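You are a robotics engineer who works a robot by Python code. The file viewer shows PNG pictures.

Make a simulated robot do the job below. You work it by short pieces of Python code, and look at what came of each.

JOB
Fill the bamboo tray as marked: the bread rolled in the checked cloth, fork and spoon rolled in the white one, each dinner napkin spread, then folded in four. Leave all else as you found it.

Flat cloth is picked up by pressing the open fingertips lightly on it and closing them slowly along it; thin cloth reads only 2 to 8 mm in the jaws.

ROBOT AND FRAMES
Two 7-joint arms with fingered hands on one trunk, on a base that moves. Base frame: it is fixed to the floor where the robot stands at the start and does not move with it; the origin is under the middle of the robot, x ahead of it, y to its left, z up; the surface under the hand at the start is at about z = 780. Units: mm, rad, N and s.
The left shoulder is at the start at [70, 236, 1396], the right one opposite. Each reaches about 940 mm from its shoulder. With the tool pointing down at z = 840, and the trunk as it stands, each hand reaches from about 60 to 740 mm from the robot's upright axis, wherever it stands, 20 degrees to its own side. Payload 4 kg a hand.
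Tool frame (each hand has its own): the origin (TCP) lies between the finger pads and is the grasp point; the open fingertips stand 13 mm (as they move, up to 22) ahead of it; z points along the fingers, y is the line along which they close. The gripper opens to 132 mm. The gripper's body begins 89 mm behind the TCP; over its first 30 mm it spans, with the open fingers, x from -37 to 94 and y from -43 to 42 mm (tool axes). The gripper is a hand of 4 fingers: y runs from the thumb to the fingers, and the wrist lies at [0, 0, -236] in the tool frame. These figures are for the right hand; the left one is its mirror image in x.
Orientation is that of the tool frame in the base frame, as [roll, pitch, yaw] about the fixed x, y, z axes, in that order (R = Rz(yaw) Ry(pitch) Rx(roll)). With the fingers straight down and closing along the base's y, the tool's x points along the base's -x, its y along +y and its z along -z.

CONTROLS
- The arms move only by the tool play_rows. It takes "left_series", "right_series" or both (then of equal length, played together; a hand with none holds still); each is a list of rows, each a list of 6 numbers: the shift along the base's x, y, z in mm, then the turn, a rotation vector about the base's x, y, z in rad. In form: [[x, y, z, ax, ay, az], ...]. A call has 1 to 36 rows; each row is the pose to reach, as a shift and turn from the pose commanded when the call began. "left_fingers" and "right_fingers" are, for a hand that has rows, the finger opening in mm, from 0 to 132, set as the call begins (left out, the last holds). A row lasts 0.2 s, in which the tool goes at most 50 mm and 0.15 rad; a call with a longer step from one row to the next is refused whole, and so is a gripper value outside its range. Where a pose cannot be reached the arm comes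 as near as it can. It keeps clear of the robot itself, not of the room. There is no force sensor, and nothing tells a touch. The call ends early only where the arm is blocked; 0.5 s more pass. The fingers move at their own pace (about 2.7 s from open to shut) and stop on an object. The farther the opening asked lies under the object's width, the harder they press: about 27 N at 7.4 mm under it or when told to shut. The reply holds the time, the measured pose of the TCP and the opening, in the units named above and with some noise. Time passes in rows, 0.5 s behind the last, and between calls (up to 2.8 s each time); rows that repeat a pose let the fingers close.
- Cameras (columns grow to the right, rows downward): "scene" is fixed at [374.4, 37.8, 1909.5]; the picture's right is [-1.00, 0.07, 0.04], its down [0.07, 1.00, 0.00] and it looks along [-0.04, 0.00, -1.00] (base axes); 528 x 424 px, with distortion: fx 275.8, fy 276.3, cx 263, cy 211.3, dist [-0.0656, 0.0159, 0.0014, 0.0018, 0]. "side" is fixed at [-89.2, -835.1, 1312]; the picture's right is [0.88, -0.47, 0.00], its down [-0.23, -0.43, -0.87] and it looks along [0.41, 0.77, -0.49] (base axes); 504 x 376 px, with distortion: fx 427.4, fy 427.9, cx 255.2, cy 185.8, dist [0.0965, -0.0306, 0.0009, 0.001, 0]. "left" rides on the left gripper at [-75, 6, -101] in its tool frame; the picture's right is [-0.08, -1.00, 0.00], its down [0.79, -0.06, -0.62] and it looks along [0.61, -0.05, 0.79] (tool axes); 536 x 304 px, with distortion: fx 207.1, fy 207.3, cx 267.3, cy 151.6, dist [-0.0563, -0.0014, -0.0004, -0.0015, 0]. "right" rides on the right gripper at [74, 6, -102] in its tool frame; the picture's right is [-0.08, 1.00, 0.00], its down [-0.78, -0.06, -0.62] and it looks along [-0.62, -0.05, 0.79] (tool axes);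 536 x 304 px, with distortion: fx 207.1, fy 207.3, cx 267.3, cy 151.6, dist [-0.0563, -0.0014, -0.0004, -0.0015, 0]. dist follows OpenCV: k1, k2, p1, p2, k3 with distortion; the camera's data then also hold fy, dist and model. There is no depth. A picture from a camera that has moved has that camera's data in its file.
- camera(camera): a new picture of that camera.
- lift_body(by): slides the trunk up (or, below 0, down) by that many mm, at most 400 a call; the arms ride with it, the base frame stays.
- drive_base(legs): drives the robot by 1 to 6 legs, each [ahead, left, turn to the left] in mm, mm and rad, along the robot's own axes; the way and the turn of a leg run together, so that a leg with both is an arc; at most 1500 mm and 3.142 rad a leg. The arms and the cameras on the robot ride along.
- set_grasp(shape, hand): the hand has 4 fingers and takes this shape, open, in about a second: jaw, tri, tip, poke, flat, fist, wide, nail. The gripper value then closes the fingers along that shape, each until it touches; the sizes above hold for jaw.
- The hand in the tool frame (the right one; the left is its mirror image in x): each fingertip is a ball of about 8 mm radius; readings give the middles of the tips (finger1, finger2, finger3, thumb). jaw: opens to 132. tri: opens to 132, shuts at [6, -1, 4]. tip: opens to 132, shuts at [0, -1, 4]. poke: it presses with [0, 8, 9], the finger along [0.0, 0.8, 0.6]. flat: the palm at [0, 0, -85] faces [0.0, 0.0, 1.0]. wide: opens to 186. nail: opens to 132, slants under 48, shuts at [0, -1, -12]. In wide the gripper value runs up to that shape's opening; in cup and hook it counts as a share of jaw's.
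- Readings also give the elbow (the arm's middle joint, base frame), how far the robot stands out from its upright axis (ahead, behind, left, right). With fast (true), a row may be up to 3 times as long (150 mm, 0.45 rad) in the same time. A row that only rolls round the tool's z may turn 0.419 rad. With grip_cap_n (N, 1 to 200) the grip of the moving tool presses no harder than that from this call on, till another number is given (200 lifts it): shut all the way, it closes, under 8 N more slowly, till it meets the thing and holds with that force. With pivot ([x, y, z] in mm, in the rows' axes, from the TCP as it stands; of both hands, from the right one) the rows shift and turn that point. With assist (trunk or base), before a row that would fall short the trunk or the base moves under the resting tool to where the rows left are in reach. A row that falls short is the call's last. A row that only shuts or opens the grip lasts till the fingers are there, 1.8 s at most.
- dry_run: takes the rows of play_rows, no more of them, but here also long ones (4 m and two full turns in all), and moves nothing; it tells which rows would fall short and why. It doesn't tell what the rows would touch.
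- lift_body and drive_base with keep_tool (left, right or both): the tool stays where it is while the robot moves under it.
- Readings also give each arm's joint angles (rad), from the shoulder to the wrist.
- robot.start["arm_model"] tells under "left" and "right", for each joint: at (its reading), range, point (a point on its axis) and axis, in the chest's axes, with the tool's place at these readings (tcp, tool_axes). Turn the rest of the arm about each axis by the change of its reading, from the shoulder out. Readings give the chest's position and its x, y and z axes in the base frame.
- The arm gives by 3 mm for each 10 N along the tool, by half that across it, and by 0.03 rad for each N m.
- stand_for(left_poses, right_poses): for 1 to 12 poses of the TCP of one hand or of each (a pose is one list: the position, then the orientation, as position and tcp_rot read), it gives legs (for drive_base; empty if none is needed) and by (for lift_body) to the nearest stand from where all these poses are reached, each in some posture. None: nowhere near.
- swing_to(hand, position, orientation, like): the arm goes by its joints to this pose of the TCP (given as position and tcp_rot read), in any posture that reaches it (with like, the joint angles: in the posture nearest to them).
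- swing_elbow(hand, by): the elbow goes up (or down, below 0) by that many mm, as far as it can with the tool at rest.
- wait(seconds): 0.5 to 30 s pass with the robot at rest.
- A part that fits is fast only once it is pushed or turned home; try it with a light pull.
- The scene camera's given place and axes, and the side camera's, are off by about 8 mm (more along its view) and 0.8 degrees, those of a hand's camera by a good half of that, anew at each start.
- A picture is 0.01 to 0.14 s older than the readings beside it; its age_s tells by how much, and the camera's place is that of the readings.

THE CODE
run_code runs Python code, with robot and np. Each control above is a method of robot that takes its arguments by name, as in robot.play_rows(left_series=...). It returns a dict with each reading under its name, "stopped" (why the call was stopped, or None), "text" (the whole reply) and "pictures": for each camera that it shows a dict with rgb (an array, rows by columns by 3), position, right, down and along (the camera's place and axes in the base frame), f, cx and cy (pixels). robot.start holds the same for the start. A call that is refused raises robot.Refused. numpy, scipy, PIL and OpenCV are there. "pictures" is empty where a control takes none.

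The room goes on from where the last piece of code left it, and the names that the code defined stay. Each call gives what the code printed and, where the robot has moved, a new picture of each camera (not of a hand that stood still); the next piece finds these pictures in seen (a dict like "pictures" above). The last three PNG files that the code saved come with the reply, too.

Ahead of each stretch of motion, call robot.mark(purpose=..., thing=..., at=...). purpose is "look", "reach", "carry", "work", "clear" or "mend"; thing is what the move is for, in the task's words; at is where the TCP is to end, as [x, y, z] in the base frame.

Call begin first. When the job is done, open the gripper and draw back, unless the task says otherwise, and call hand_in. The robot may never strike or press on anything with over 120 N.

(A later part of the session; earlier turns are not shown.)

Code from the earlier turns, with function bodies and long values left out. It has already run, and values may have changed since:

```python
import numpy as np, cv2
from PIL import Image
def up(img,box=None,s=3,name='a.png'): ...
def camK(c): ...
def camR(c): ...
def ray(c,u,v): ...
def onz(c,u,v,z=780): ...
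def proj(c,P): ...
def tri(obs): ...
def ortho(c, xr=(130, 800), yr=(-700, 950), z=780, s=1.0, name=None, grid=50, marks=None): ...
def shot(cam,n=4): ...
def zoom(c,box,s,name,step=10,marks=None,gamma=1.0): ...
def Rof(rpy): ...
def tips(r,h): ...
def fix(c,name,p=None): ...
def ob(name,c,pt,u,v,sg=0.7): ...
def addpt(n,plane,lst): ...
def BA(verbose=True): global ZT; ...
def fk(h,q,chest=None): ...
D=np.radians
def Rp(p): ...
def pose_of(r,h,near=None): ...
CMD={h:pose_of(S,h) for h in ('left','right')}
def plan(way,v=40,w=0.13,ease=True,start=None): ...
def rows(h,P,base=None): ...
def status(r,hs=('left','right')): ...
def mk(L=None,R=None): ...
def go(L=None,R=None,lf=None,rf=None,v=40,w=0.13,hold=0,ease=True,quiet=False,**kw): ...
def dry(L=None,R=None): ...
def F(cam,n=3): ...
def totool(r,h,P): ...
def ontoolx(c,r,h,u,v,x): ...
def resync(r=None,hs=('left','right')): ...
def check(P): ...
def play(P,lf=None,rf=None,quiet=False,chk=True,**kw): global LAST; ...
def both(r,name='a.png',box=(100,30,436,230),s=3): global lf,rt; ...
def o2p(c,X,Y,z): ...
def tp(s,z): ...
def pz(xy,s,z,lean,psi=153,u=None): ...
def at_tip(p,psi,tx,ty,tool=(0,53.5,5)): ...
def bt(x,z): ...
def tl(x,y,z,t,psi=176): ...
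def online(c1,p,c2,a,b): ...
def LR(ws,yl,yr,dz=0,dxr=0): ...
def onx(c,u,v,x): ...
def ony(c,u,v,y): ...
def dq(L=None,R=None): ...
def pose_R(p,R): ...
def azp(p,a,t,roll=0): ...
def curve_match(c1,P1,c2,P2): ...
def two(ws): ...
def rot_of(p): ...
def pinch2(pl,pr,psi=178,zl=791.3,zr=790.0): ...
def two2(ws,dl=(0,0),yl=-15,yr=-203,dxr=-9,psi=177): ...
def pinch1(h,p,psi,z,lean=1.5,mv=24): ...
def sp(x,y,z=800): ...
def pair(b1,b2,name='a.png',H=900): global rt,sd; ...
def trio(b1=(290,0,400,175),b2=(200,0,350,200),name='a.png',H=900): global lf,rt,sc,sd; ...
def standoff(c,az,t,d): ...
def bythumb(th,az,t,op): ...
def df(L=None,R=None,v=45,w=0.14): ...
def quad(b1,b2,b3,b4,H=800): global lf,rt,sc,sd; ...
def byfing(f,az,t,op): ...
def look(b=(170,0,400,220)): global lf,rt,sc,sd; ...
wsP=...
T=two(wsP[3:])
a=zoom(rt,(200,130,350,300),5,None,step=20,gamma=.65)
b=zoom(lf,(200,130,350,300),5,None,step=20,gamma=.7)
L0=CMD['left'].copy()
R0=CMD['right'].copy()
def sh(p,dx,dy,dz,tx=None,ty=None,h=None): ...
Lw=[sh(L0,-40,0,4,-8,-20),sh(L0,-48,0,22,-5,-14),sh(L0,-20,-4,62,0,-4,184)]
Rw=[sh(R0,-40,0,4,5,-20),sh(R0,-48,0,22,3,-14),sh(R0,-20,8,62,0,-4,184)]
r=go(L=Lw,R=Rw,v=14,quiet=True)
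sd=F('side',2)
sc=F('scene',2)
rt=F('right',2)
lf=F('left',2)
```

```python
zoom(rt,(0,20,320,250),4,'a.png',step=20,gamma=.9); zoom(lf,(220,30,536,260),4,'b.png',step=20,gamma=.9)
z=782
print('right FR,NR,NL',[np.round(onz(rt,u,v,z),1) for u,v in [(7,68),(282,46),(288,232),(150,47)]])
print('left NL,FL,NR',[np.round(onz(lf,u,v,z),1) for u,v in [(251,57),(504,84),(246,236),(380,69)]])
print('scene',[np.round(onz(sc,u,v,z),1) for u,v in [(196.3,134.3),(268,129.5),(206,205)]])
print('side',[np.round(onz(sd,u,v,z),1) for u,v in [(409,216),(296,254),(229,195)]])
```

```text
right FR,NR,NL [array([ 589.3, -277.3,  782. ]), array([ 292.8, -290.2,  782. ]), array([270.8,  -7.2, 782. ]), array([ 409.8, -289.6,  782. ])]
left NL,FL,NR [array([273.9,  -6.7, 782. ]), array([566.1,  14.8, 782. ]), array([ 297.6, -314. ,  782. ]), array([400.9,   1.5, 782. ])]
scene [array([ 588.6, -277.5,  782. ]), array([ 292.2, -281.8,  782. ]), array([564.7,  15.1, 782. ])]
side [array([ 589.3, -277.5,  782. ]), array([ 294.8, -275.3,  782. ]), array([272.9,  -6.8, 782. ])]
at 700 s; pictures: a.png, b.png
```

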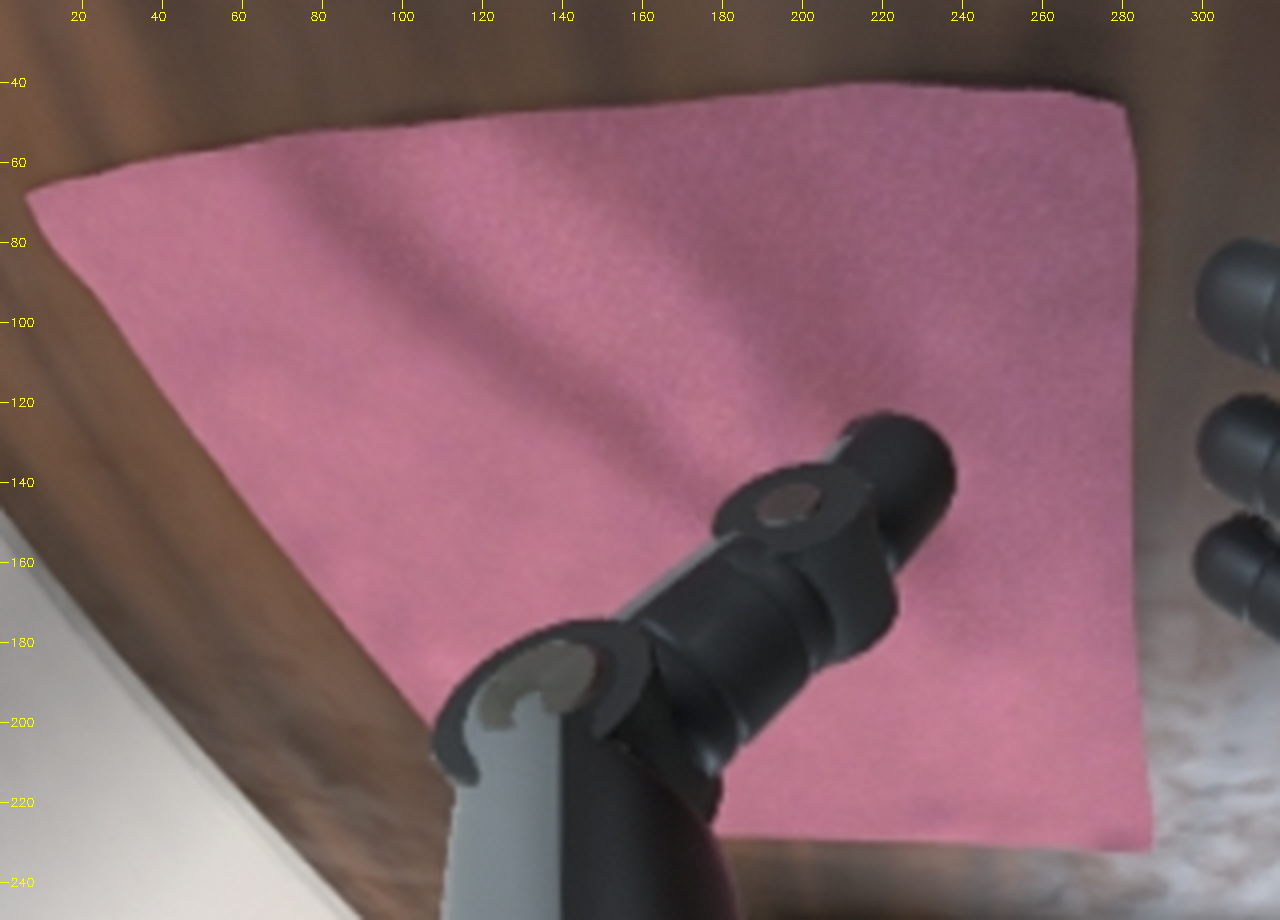

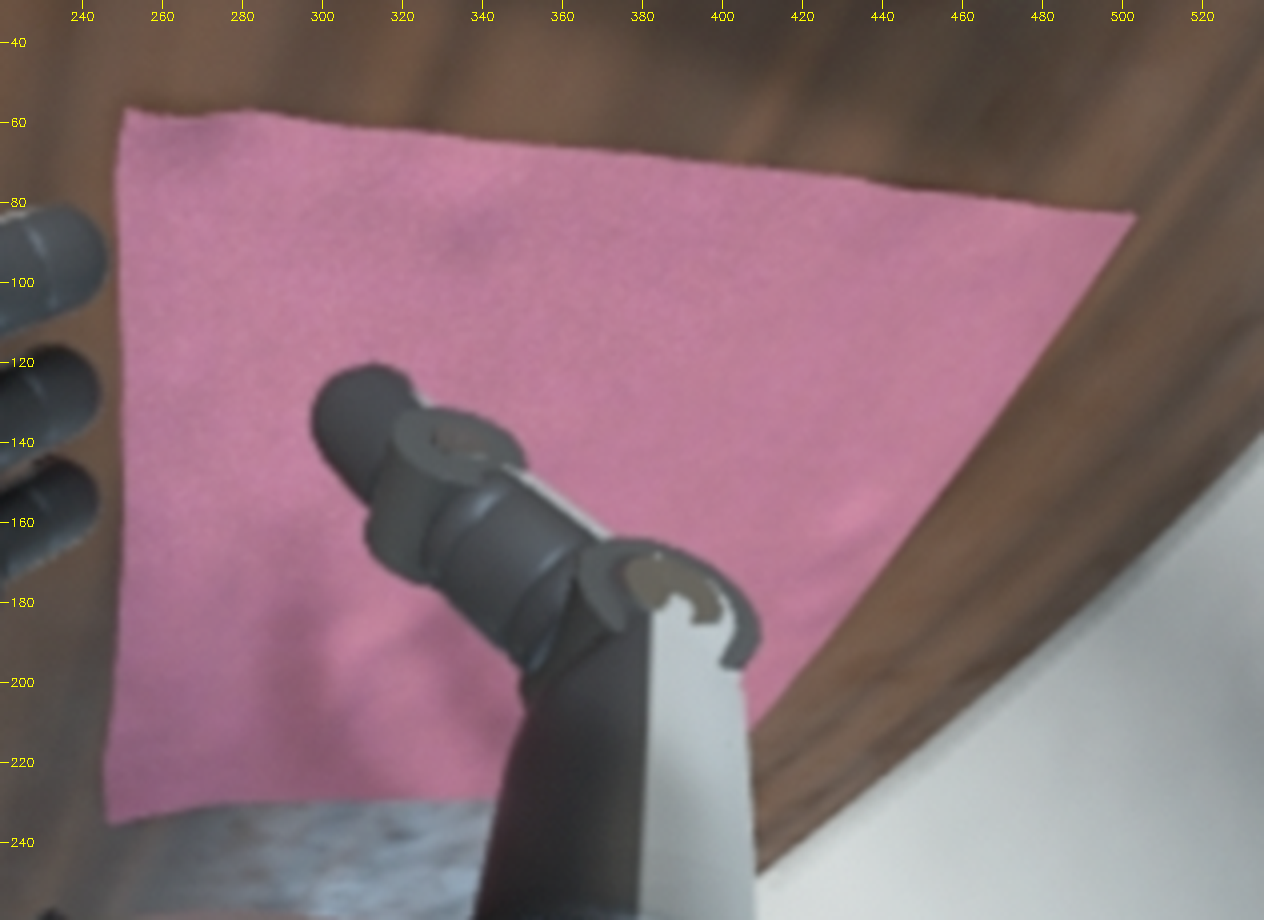

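```python
psi=184.5
pl=np.array([422.5,-42])+7*np.array([np.cos(D(psi)),np.sin(D(psi))]); pr=np.array([438,-241.5])+7*np.array([np.cos(D(psi)),np.sin(D(psi))])
print(pl,pr)
robot.mark(purpose='reach',thing='pink napkin, middle line',at=[float(pl[0]),float(pl[1]),792])
Lw=[[pl[0]-45,pl[1]+3,852,psi,0,0],[pl[0],pl[1],812,psi,0,2.2]]; Rw=[[pr[0]-45,pr[1]-3,852,psi,0,0],[pr[0],pr[1],812,psi,0,2.2]]
print(df(L=Lw,R=Rw))
r=go(L=Lw,R=Rw,lf=50,rf=50,v=25,hold=1); print(tips(r,'left'),tips(r,'right'))
rt=F('right',2); lf=F('left',2)
zoom(rt,(0,0,536,304),2.6,'a.png',step=20,gamma=.9); zoom(lf,(0,0,536,304),2.6,'b.png',step=20,gamma=.9)
```

```text
[415.5 -42.5] [ 431. -242.]
('OK', 4)
left at [416.5 -42.6 813.3 184.6   0.2   2.3] err [ 1.  -0.1  1.3  0.1  0.2  0.1] w 49.0 q [1.19, -0.0, -1.96, 1.33, -1.12, -0.24, -0.15] elb [ 387.  204. 1260.]
   tips [[-23.1, 33.3, 5.6], [-0.2, 32.6, 5.1], [23.2, 33.1, 4.5], [0.7, -33.7, 3.8]]
right at [ 430.5 -242.5  811.1  184.9   -0.1    2. ] err [-0.5 -0.5 -0.9  0.4 -0.1 -0.2] w 49.4 q [1.13, 0.75, -1.83, 1.65, -1.05, -0.34, -0.81] elb [ 315. -453. 1273.]
   tips [[23.4, 33.2, 5.5], [0.0, 33.1, 4.7], [-22.7, 32.6, 5.8], [-0.6, -35.2, 4.0]]
[[381.3 -22.2 809.2]
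 [383.8 -45.  809.5]
 [385.2 -68.4 810. ]
 [450.  -40.6 808.2]] [[ 399.3 -268.7  806.7]
 [ 397.4 -245.3  807.6]
 [ 395.9 -222.7  806.5]
 [ 465.4 -238.9  805.9]]
at 702 s; pictures: scene, right, left, side, a.png, b.png
```

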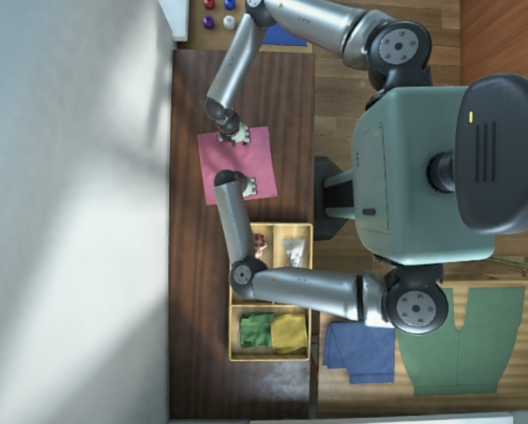

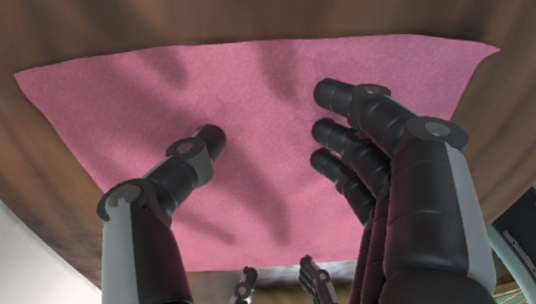

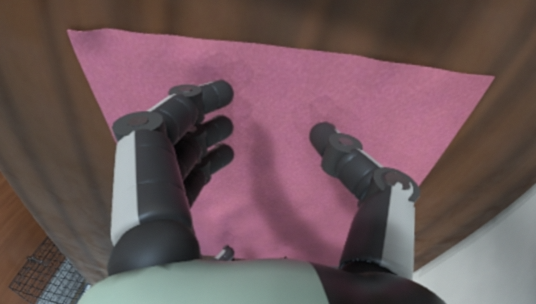

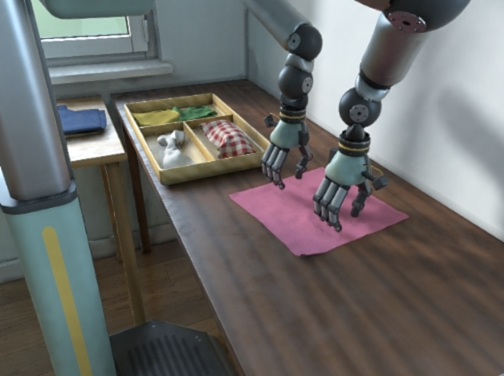

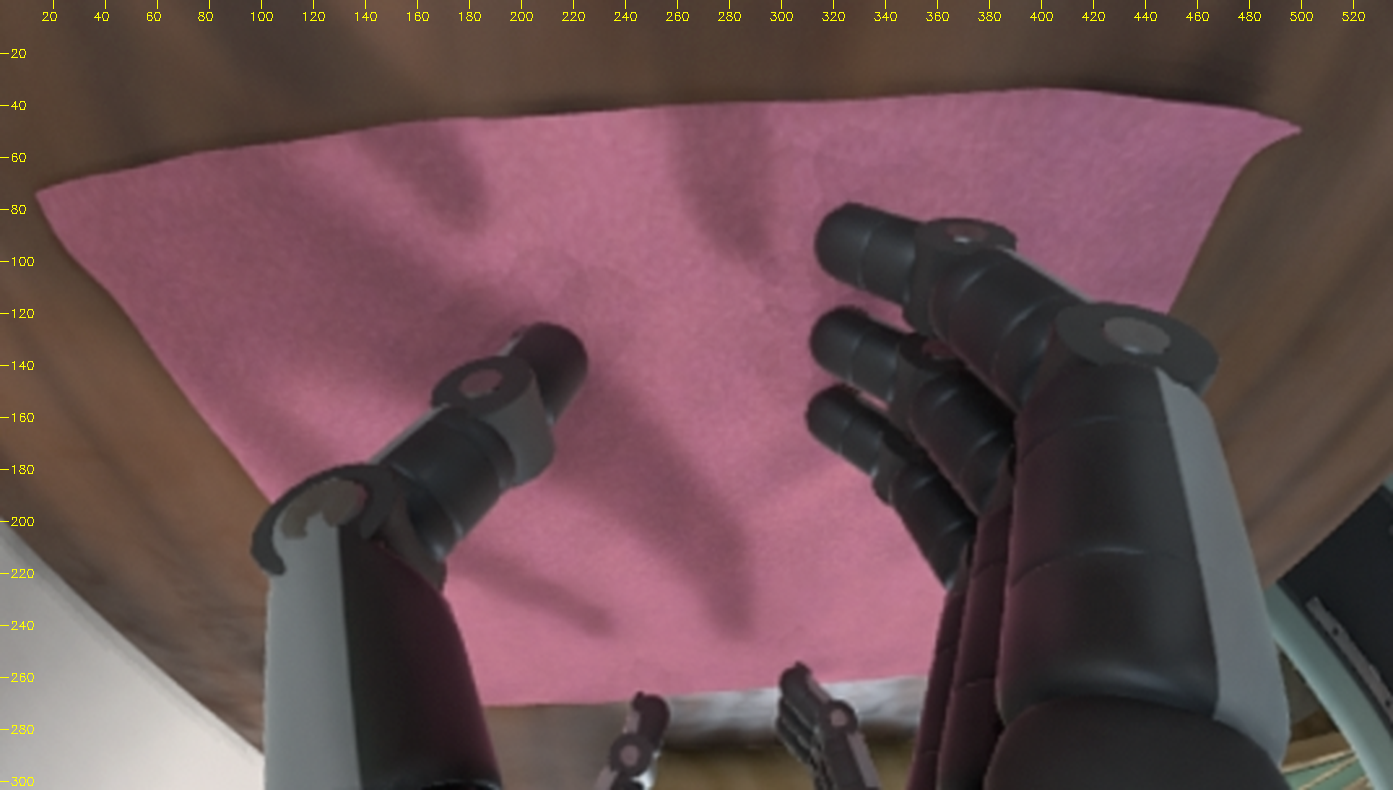

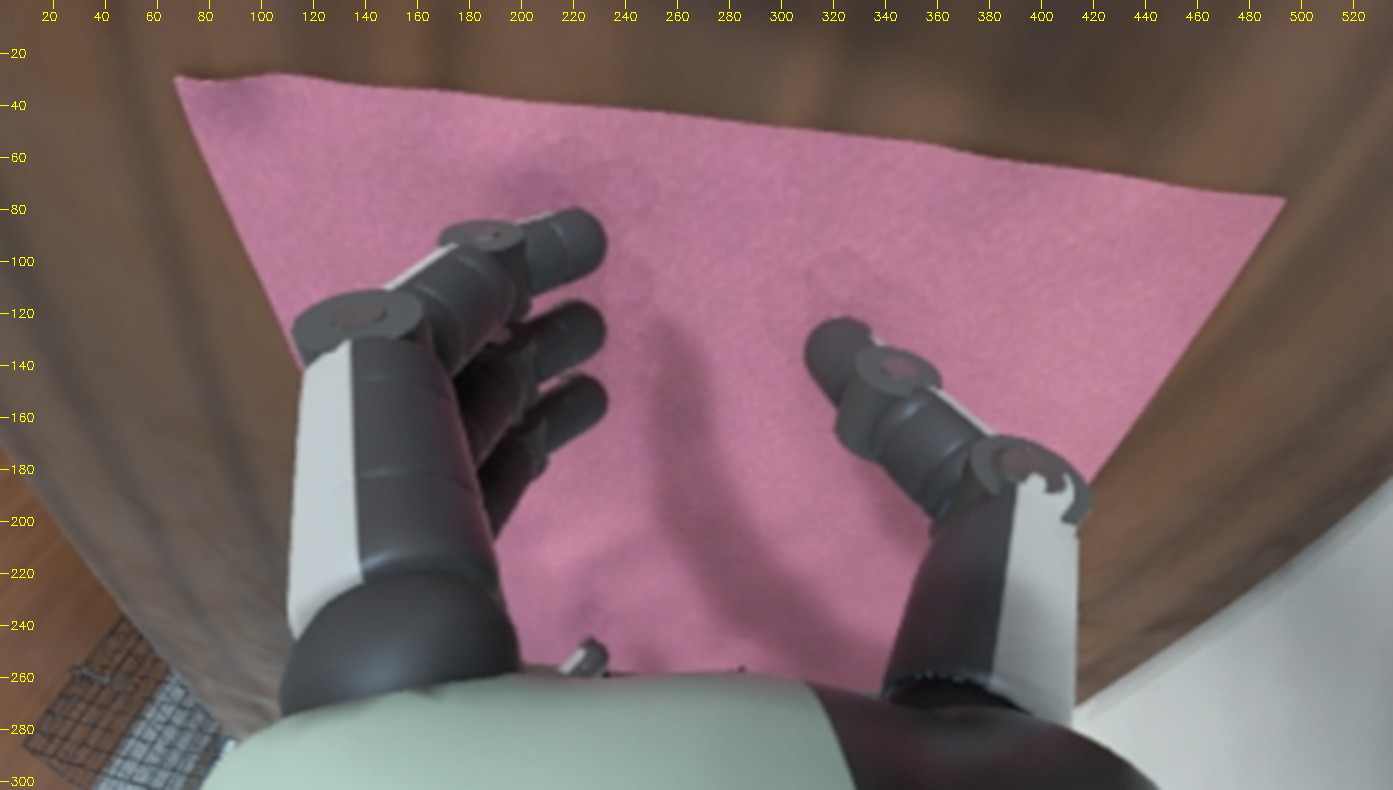

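```python
z=781.5
print('R far',[np.round(onz(rt,u,v,z),1) for u,v in [(13,74),(52,125),(100,190)]],'near',[np.round(onz(rt,u,v,z),1) for u,v in [(465,90),(451,116)]])
print('L far',[np.round(onz(lf,u,v,z),1) for u,v in [(494,76),(458,128),(420,183)]],'near',[np.round(onz(lf,u,v,z),1) for u,v in [(67,29),(92,88),(114,135)]])
robot.mark(purpose='work',thing='pink napkin, first fold',at=[float(pl[0])+20,float(pl[1]),792])
def pinch2b(pl,pr,psi,zl,zr,mv=22):
    u=-np.array([np.cos(D(psi)),np.sin(D(psi))])
    r=go(L=[[pl[0],pl[1],zl,psi,0,2.0]],R=[[pr[0],pr[1],zr,psi,0,2.0]],v=8,quiet=True)
    print(tips(r,'left'),tips(r,'right'))
    a=np.array(pl[:2])+mv*u; b=np.array(pr[:2])+mv*u
    return go(L=[[a[0],a[1],zl,psi,0,2.0]],R=[[b[0],b[1],zr,psi,0,2.0]],lf=0,rf=0,v=3.5,ease=False,hold=3,grip_cap_n=7.5)
r=pinch2b(pl,pr,psi,791.0,791.0); print(tips(r,'left'),tips(r,'right'))
rt=F('right',2); lf=F('left',2)
zoom(rt,(0,0,536,304),2.6,'a.png',step=20,gamma=.9); zoom(lf,(0,0,536,304),2.6,'b.png',step=20,gamma=.9)
```

```text
R far [array([ 592. , -274.7,  781.5]), array([ 586.2, -235.6,  781.5]), array([ 583.7, -164.8,  781.5])] near [array([ 286.5, -259.1,  781.5]), array([ 286.1, -238.1,  781.5])]
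L far [array([565.9,  16.7, 781.5]), array([567.6, -26.9, 781.5]), array([574. , -90.1, 781.5])] near [array([272.8,  -5.7, 781.5]), array([278.2, -46.4, 781.5]), array([284. , -88.8, 781.5])]
[[380.6 -22.  789.8]
 [383.2 -44.7 790.2]
 [384.6 -68.1 790.6]
 [448.8 -39.1 790.4]] [[ 400.  -268.4  789.6]
 [ 398.2 -245.1  790.4]
 [ 396.8 -222.4  789.3]
 [ 464.6 -239.8  790.6]]
left at [437.8 -41.5 794.9 184.5   0.    2.1] err [ 0.3 -0.7  3.9  0.   0.   0.1] w 0.0 q [1.17, -0.03, -1.98, 1.19, -1.07, -0.2, -0.25] elb [ 384.  194. 1248.]
   tips [[-23.1, 1.5, 4.9], [0.3, 8.2, 5.1], [23.2, 3.1, 5.7], [0.4, -11.8, 2.9]]
right at [ 454.2 -238.3  794.4  184.7   -0.     1.8] err [ 1.2  2.   3.4  0.2 -0.  -0.2] w 0.0 q [1.11, 0.69, -1.83, 1.52, -1.02, -0.3, -0.87] elb [ 319. -435. 1263.]
   tips [[23.1, 2.2, 5.1], [0.5, 8.4, 6.8], [-23.7, -0.1, 4.6], [-0.2, -10.1, 3.0]]
[[434.3 -18.6 790.1]
 [429.5 -42.4 790.1]
 [436.3 -64.9 789.2]
 [449.5 -41.  791.6]] [[ 453.8 -261.5  789.3]
 [ 445.7 -239.5  787.9]
 [ 452.2 -214.7  789.8]
 [ 464.2 -237.3  791.1]]
at 707 s; pictures: scene, right, left, side, a.png, b.png
```

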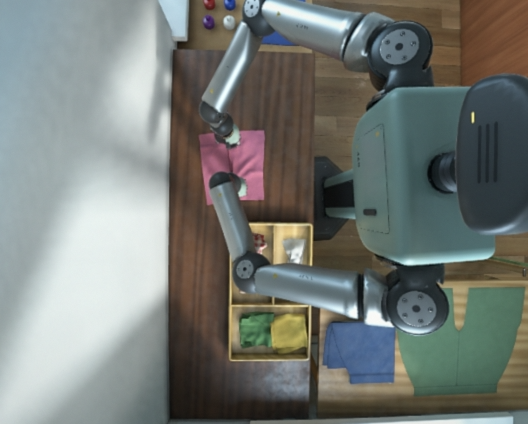

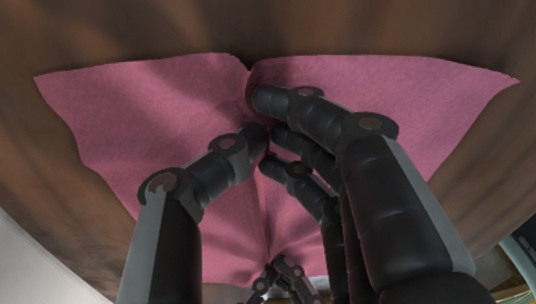

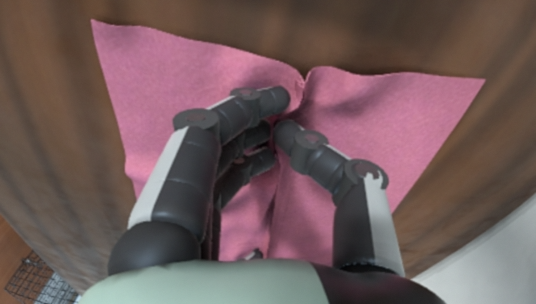

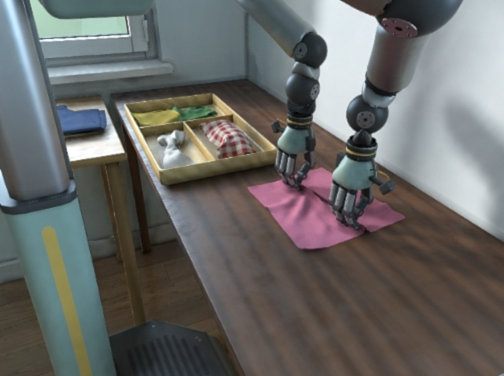

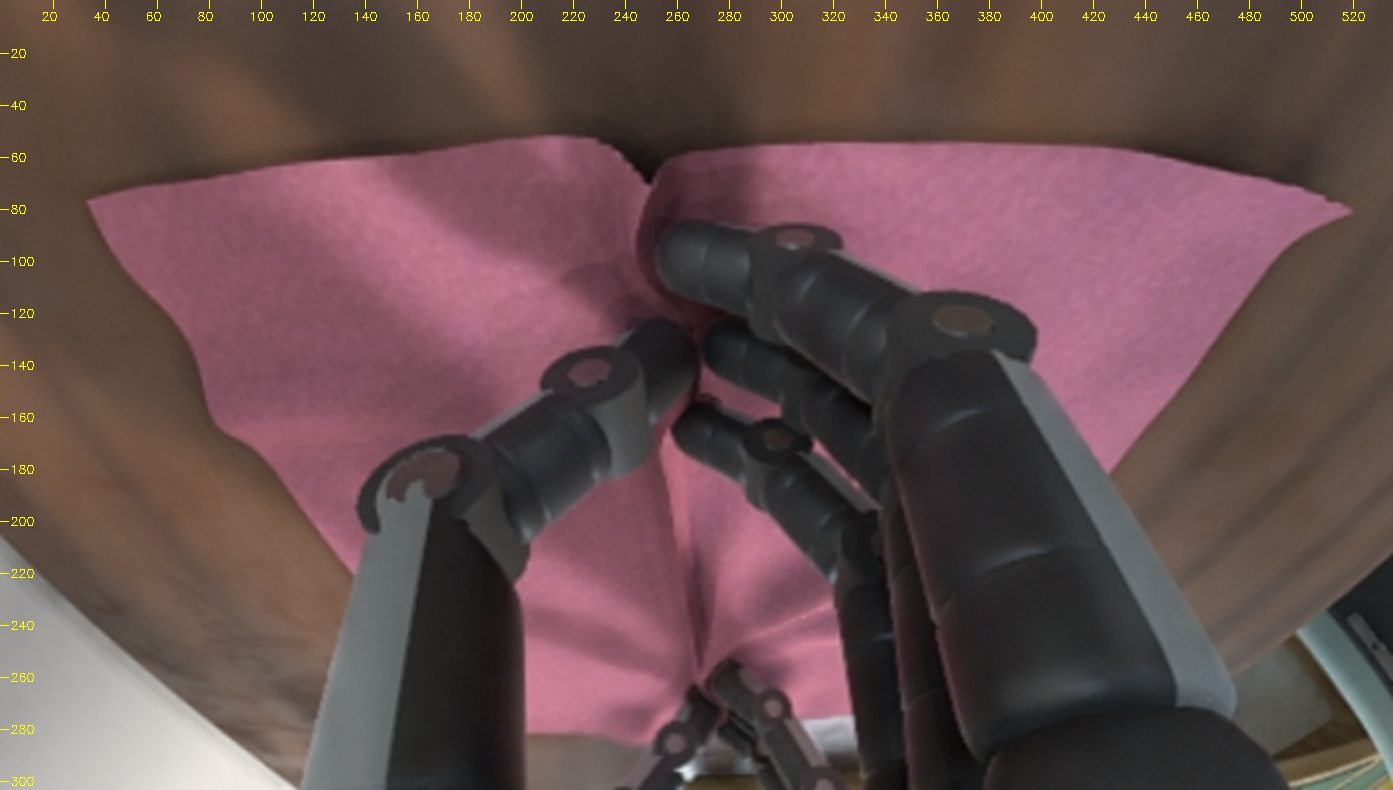

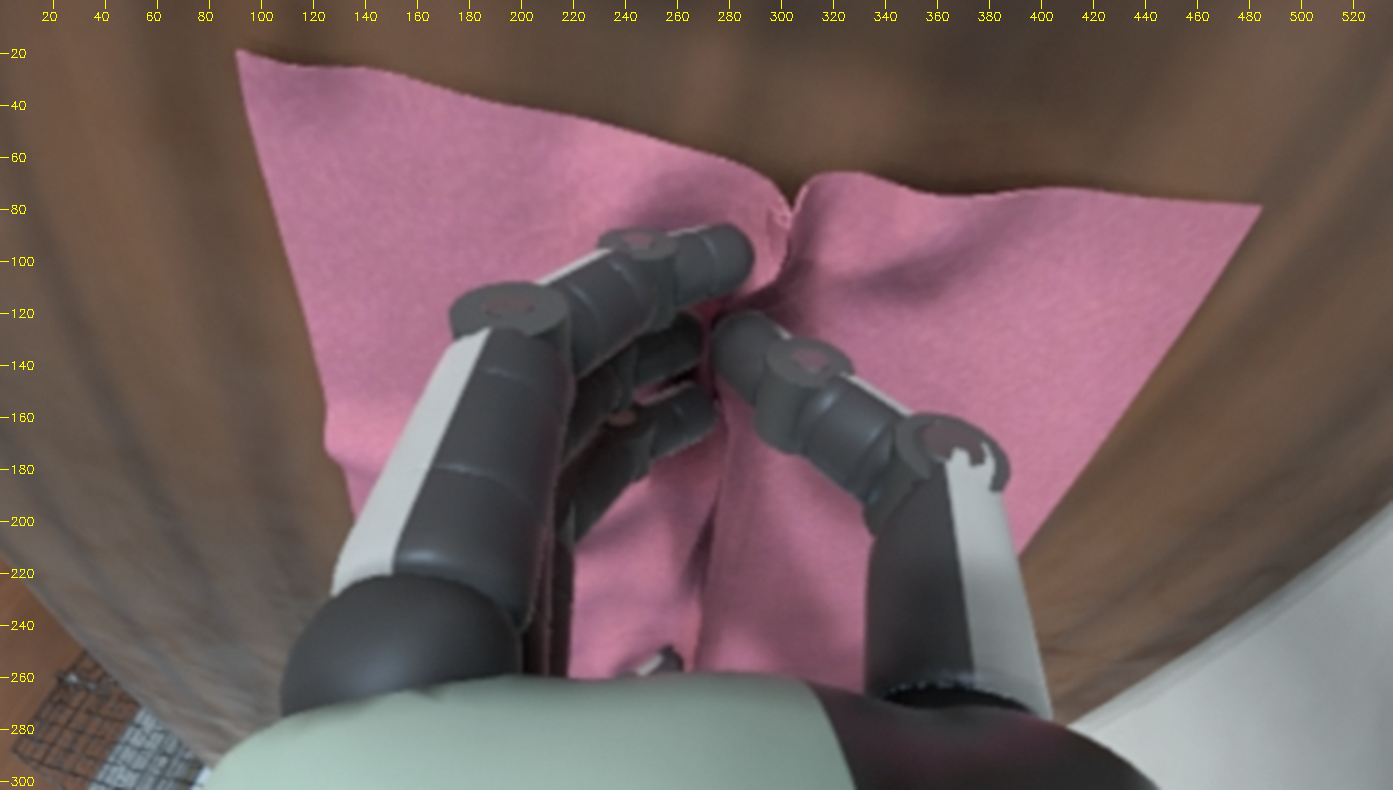

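```python
z=781.5
print('R far',[np.round(onz(rt,u,v,z),1) for u,v in [(33,77),(68,125),(100,175),(135,220)]],'near',[np.round(onz(rt,u,v,z),1) for u,v in [(520,81),(480,112),(455,150),(427,181)]])
print('L far',[np.round(onz(lf,u,v,z),1) for u,v in [(485,79),(448,132),(420,172),(392,212)]],'near',[np.round(onz(lf,u,v,z),1) for u,v in [(90,18),(106,82),(120,135),(136,198)]])
a=zoom(rt,(220,40,320,200),5.5,None,step=20,gamma=.6); b=zoom(lf,(230,40,330,200),5.5,None,step=20,gamma=.6)
Image.fromarray(np.hstack([a,b])).save('a.png')
sc=F('scene',2); zoom(sc,(180,105,290,215),7,'b.png',step=10)
```

```text
R far [array([ 581.9, -274.8,  781.5]), array([ 577.8, -243.4,  781.5]), array([ 578. , -199.4,  781.5]), array([ 574.2, -140.8,  781.5])] near [array([ 290.4, -272.3,  781.5]), array([ 308.4, -249.5,  781.5]), array([ 308.9, -217.3,  781.5]), array([ 315.7, -184.3,  781.5])]
L far [array([561.4,  15.3, 781.5]), array([562.6, -23.9, 781.5]), array([565.6, -62.8, 781.5]), array([ 571.2, -116.2,  781.5])] near [array([329.7,   6.5, 781.5]), array([329.2, -29.9, 781.5]), array([327.7, -71.2, 781.5]), array([ 322.6, -146.6,  781.5])]
at 707 s; pictures: a.png, b.png
```

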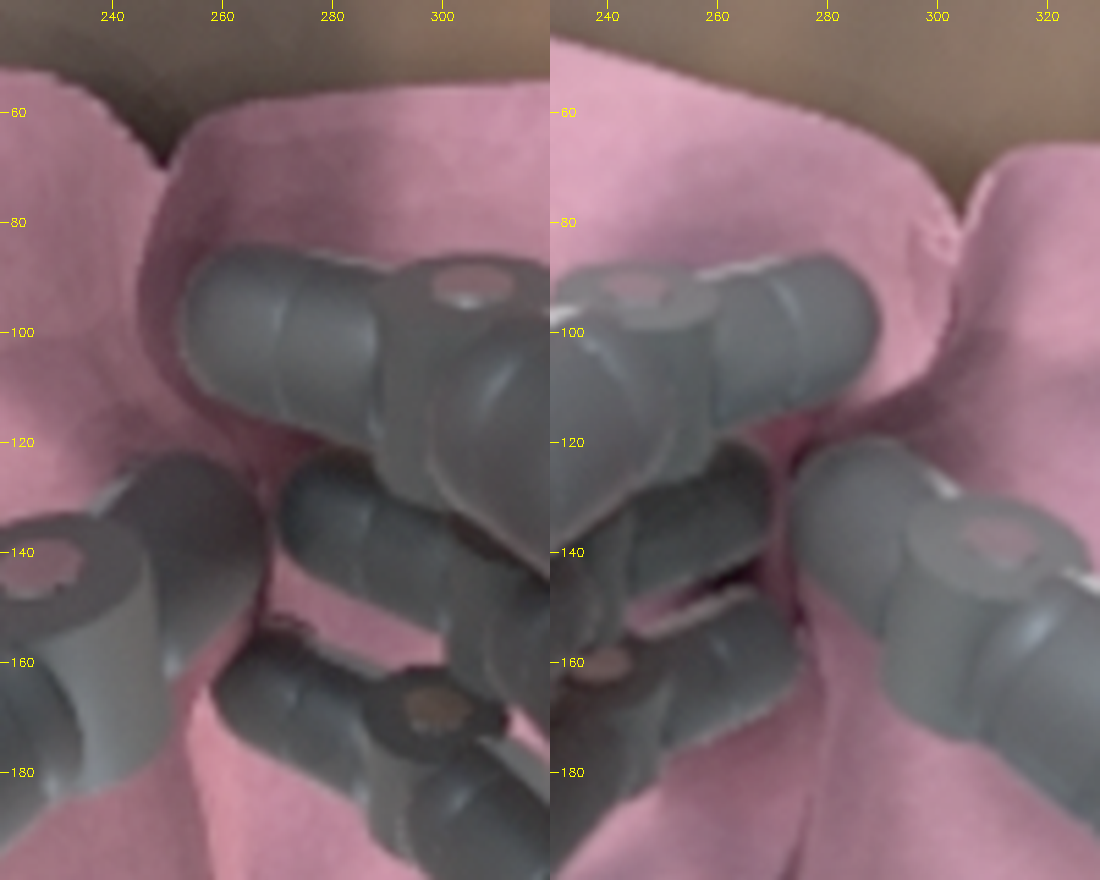

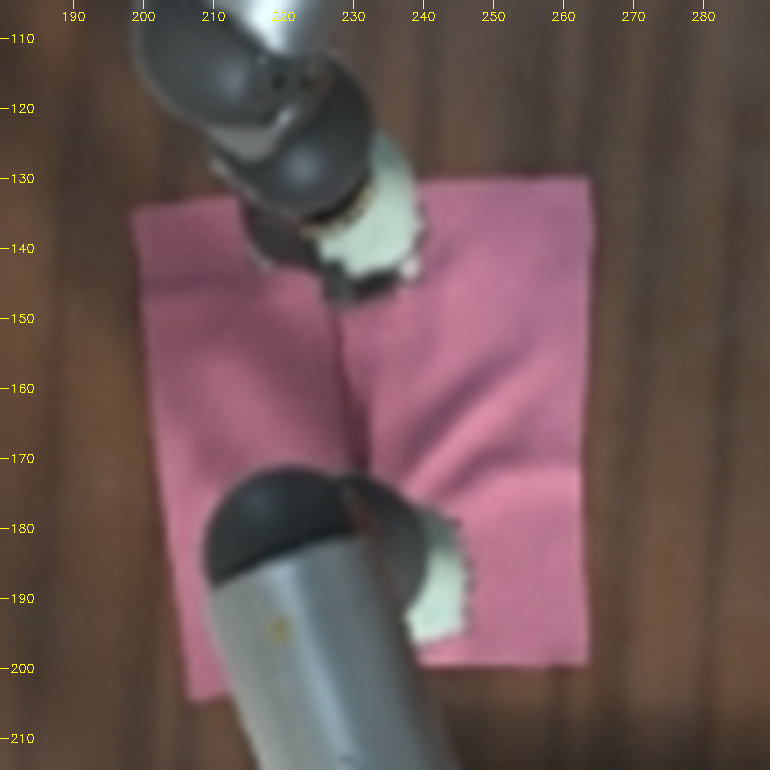

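```python
robot.mark(purpose='mend',thing='pink napkin, right pinch slipped',at=[436,-241,799])
u=-np.array([np.cos(D(psi)),np.sin(D(psi))])
p=np.array(CMD['right'][:2])
q=p-4*u; q2=p-17*u
r=go(R=[[q[0],q[1],796,psi,0,2.0]],rf=44,v=4,ease=False,quiet=True)
r=go(R=[[q2[0],q2[1],800,psi,0,2.0]],v=6,ease=False,quiet=True); print(tips(r,'right'))
rt=F('right',2); lf=F('left',2)
zoom(rt,(0,0,536,304),2.6,'a.png',step=20,gamma=.8)
```

```text
[[ 406.  -267.5  796.8]
 [ 405.5 -244.1  797.2]
 [ 402.1 -222.1  797.8]
 [ 467.1 -239.2  796.1]]
at 709 s; pictures: scene, right, side, a.png
```

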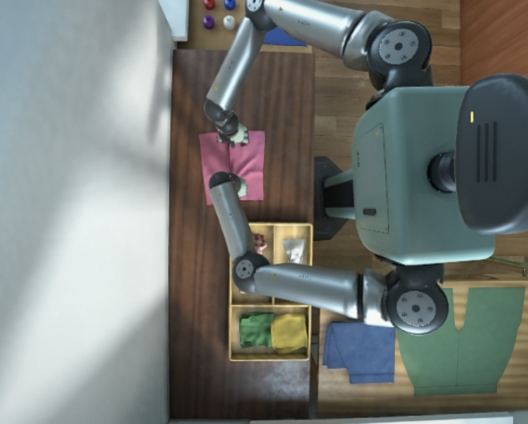

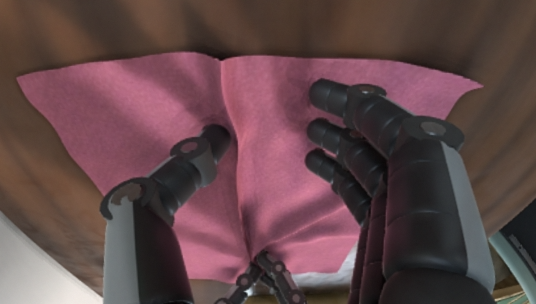

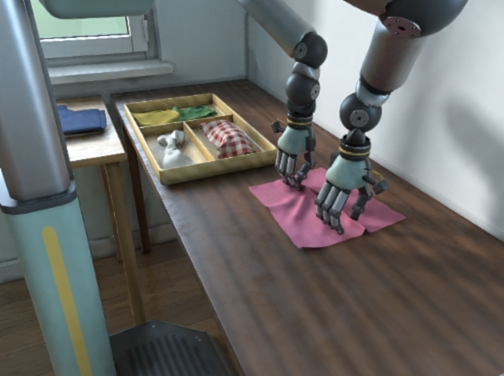

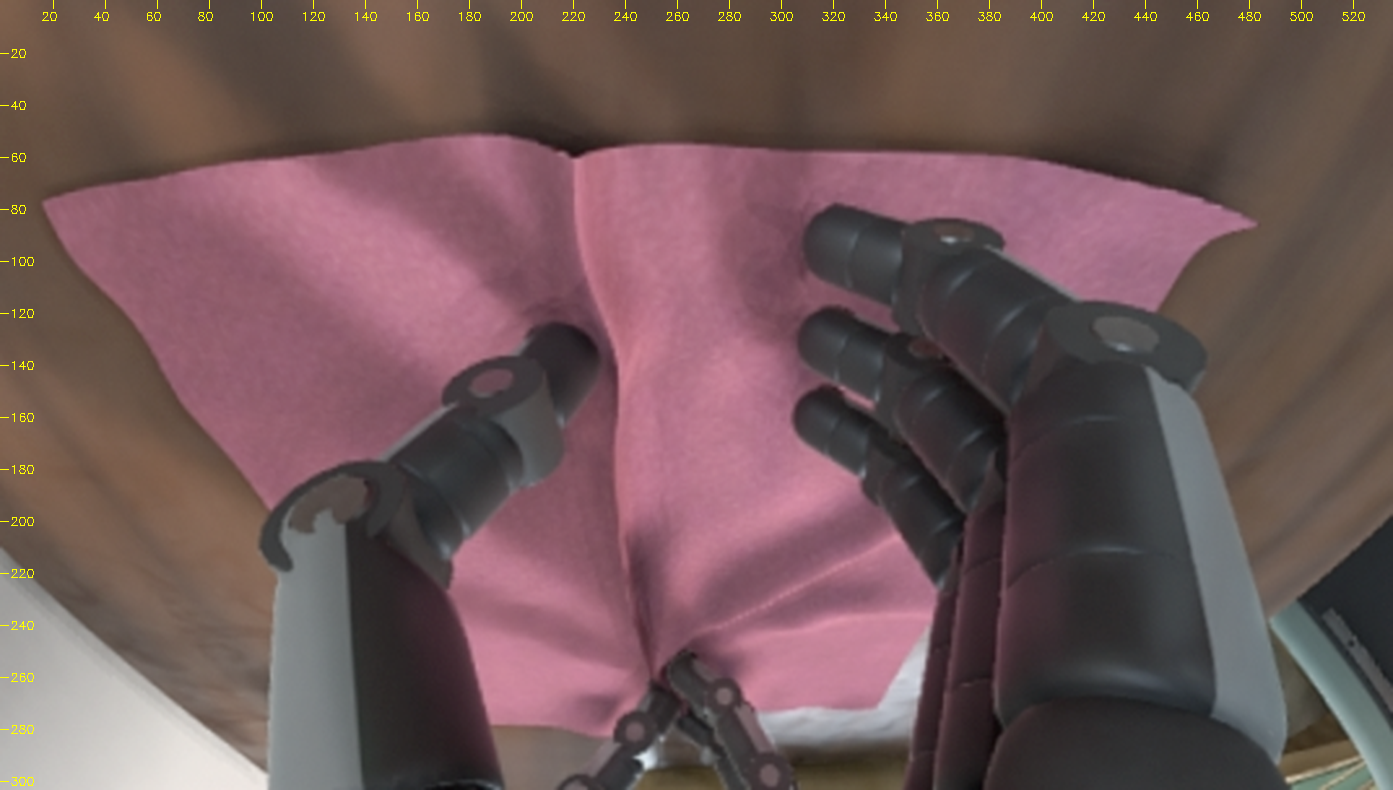

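```python
print('R far',[np.round(onz(rt,u_,v,781.5),1) for u_,v in [(16,78),(52,125),(100,192)]],'near',[np.round(onz(rt,u_,v,781.5),1) for u_,v in [(445,118)]])
r=pinch1('right',(435.0,-241.6),psi,790.8,lean=1.2,mv=19)
rt=F('right',2); lf=F('left',2); sc=F('scene',2)
zoom(rt,(0,0,536,304),2.6,'a.png',step=20,gamma=.8); zoom(sc,(180,105,290,215),7,'b.png',step=10)
```

```text
R far [array([ 583.2, -274.9,  781.5]), array([ 578.3, -241.7,  781.5]), array([ 577.1, -174.4,  781.5])] near [array([ 307.1, -242.5,  781.5])]
[[ 407.1 -267.4  789.3]
 [ 406.6 -244.   789.6]
 [ 403.2 -222.   790.1]
 [ 466.9 -238.6  791. ]]
right at [ 453.3 -239.6  795.4  184.8   -0.     0.8] err [-0.6  0.5  4.6  0.3  0.1 -0.4] w 1.2 q [1.1, 0.7, -1.82, 1.54, -1.01, -0.32, -0.87] elb [ 322. -436. 1260.]
   tips [[23.0, 6.3, 5.4], [-0.3, 8.2, 5.1], [-23.0, 4.2, 5.4], [0.4, -11.5, 3.1]]
[[ 448.9 -263.   790.1]
 [ 445.  -240.   790.4]
 [ 447.1 -217.   790.1]
 [ 464.7 -239.   792.1]]
at 713 s; pictures: scene, right, side, a.png, b.png
```

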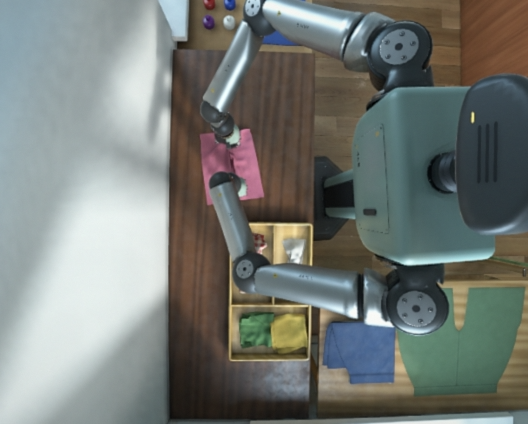

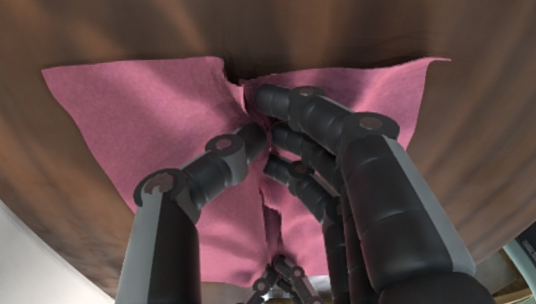

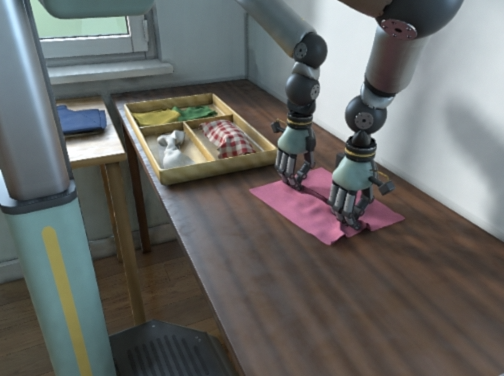

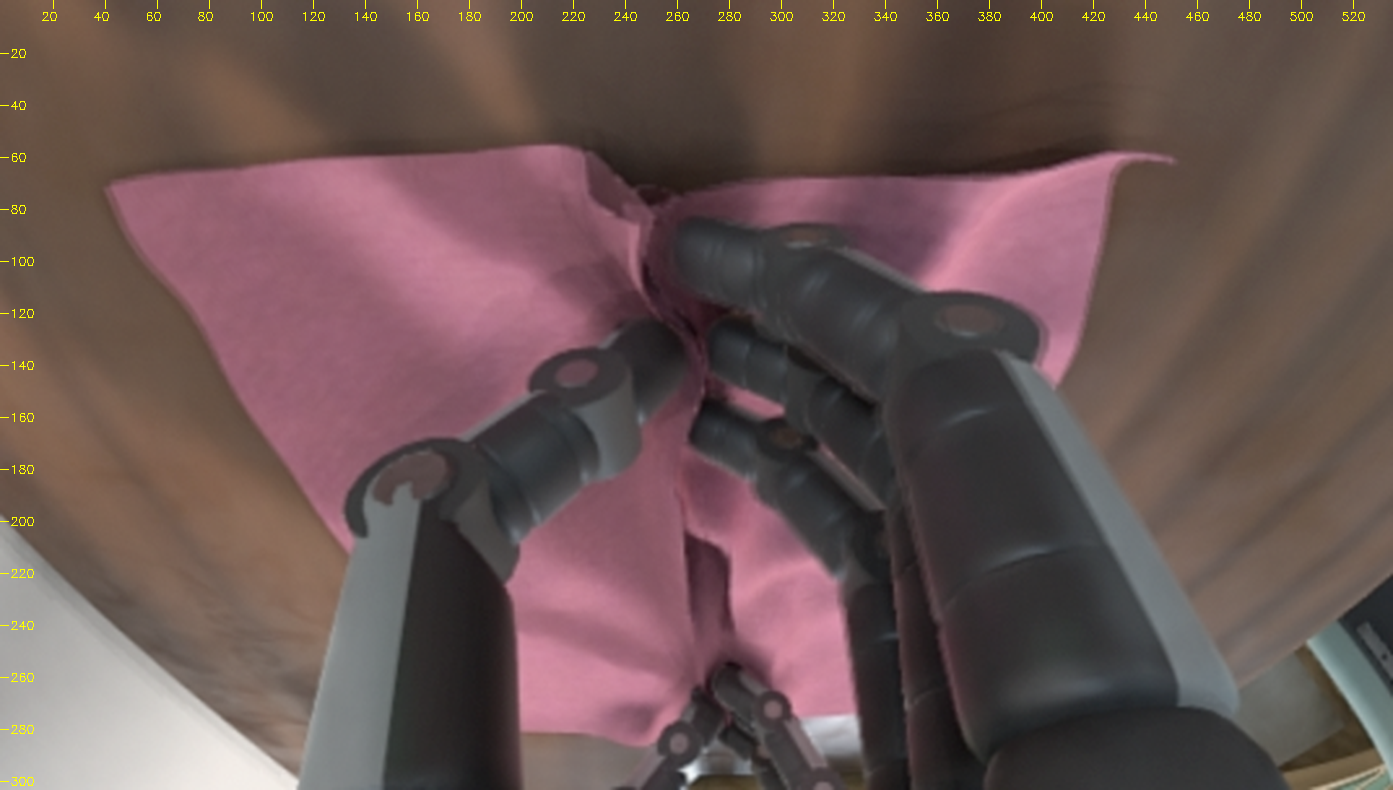

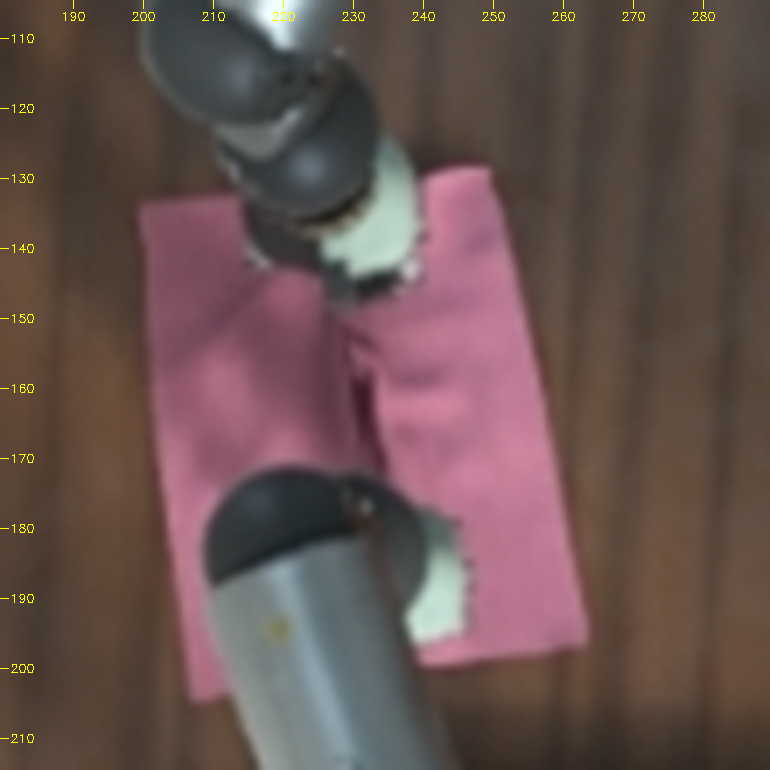

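```python
z=781.5
print('R far',[np.round(onz(rt,u_,v,z),1) for u_,v in [(40,71),(77,125),(105,172),(134,212)]],'near',[np.round(onz(rt,u_,v,z),1) for u_,v in [(426,85),(419,115),(406,148)]])
print('L far',[np.round(onz(lf,u_,v,z),1) for u_,v in [(485,79)]])
print('scene',[np.round(onz(sc,u_,v,z),1) for u_,v in [(199.3,134),(249.5,128.5),(252.3,140),(258,168),(263.7,196.5),(206.8,204.7)]])
rt=F('right',4); sd=F('side',4)
a=zoom(rt,(205,45,315,270),4.2,None,step=20,gamma=.6); b=zoom(sd,(290,175,410,260),7,None,step=10,gamma=.7)
H=a.shape[0]; bb=np.zeros((H,b.shape[1],3),np.uint8); bb[:b.shape[0]]=b
Image.fromarray(np.hstack([a,bb])).save('a.png')
zoom(lf,(0,0,536,304),2.6,'b.png',step=20,gamma=.8)
```

```text
R far [array([ 577.8, -277.2,  781.5]), array([ 573.9, -242.1,  781.5]), array([ 574.9, -200.8,  781.5]), array([ 572.4, -150.9,  781.5])] near [array([ 361. , -267.4,  781.5]), array([ 356.6, -248. ,  781.5]), array([ 354.2, -221.9,  781.5])]
L far [array([561.3,  15.4, 781.5])]
scene [array([ 576.2, -278.2,  781.5]), array([ 368.4, -289.8,  781.5]), array([ 359.5, -241.5,  781.5]), array([ 342.6, -124.6,  781.5]), array([325.9,  -6. , 781.5]), array([561.4,  14.1, 781.5])]
at 713 s; pictures: a.png, b.png
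```

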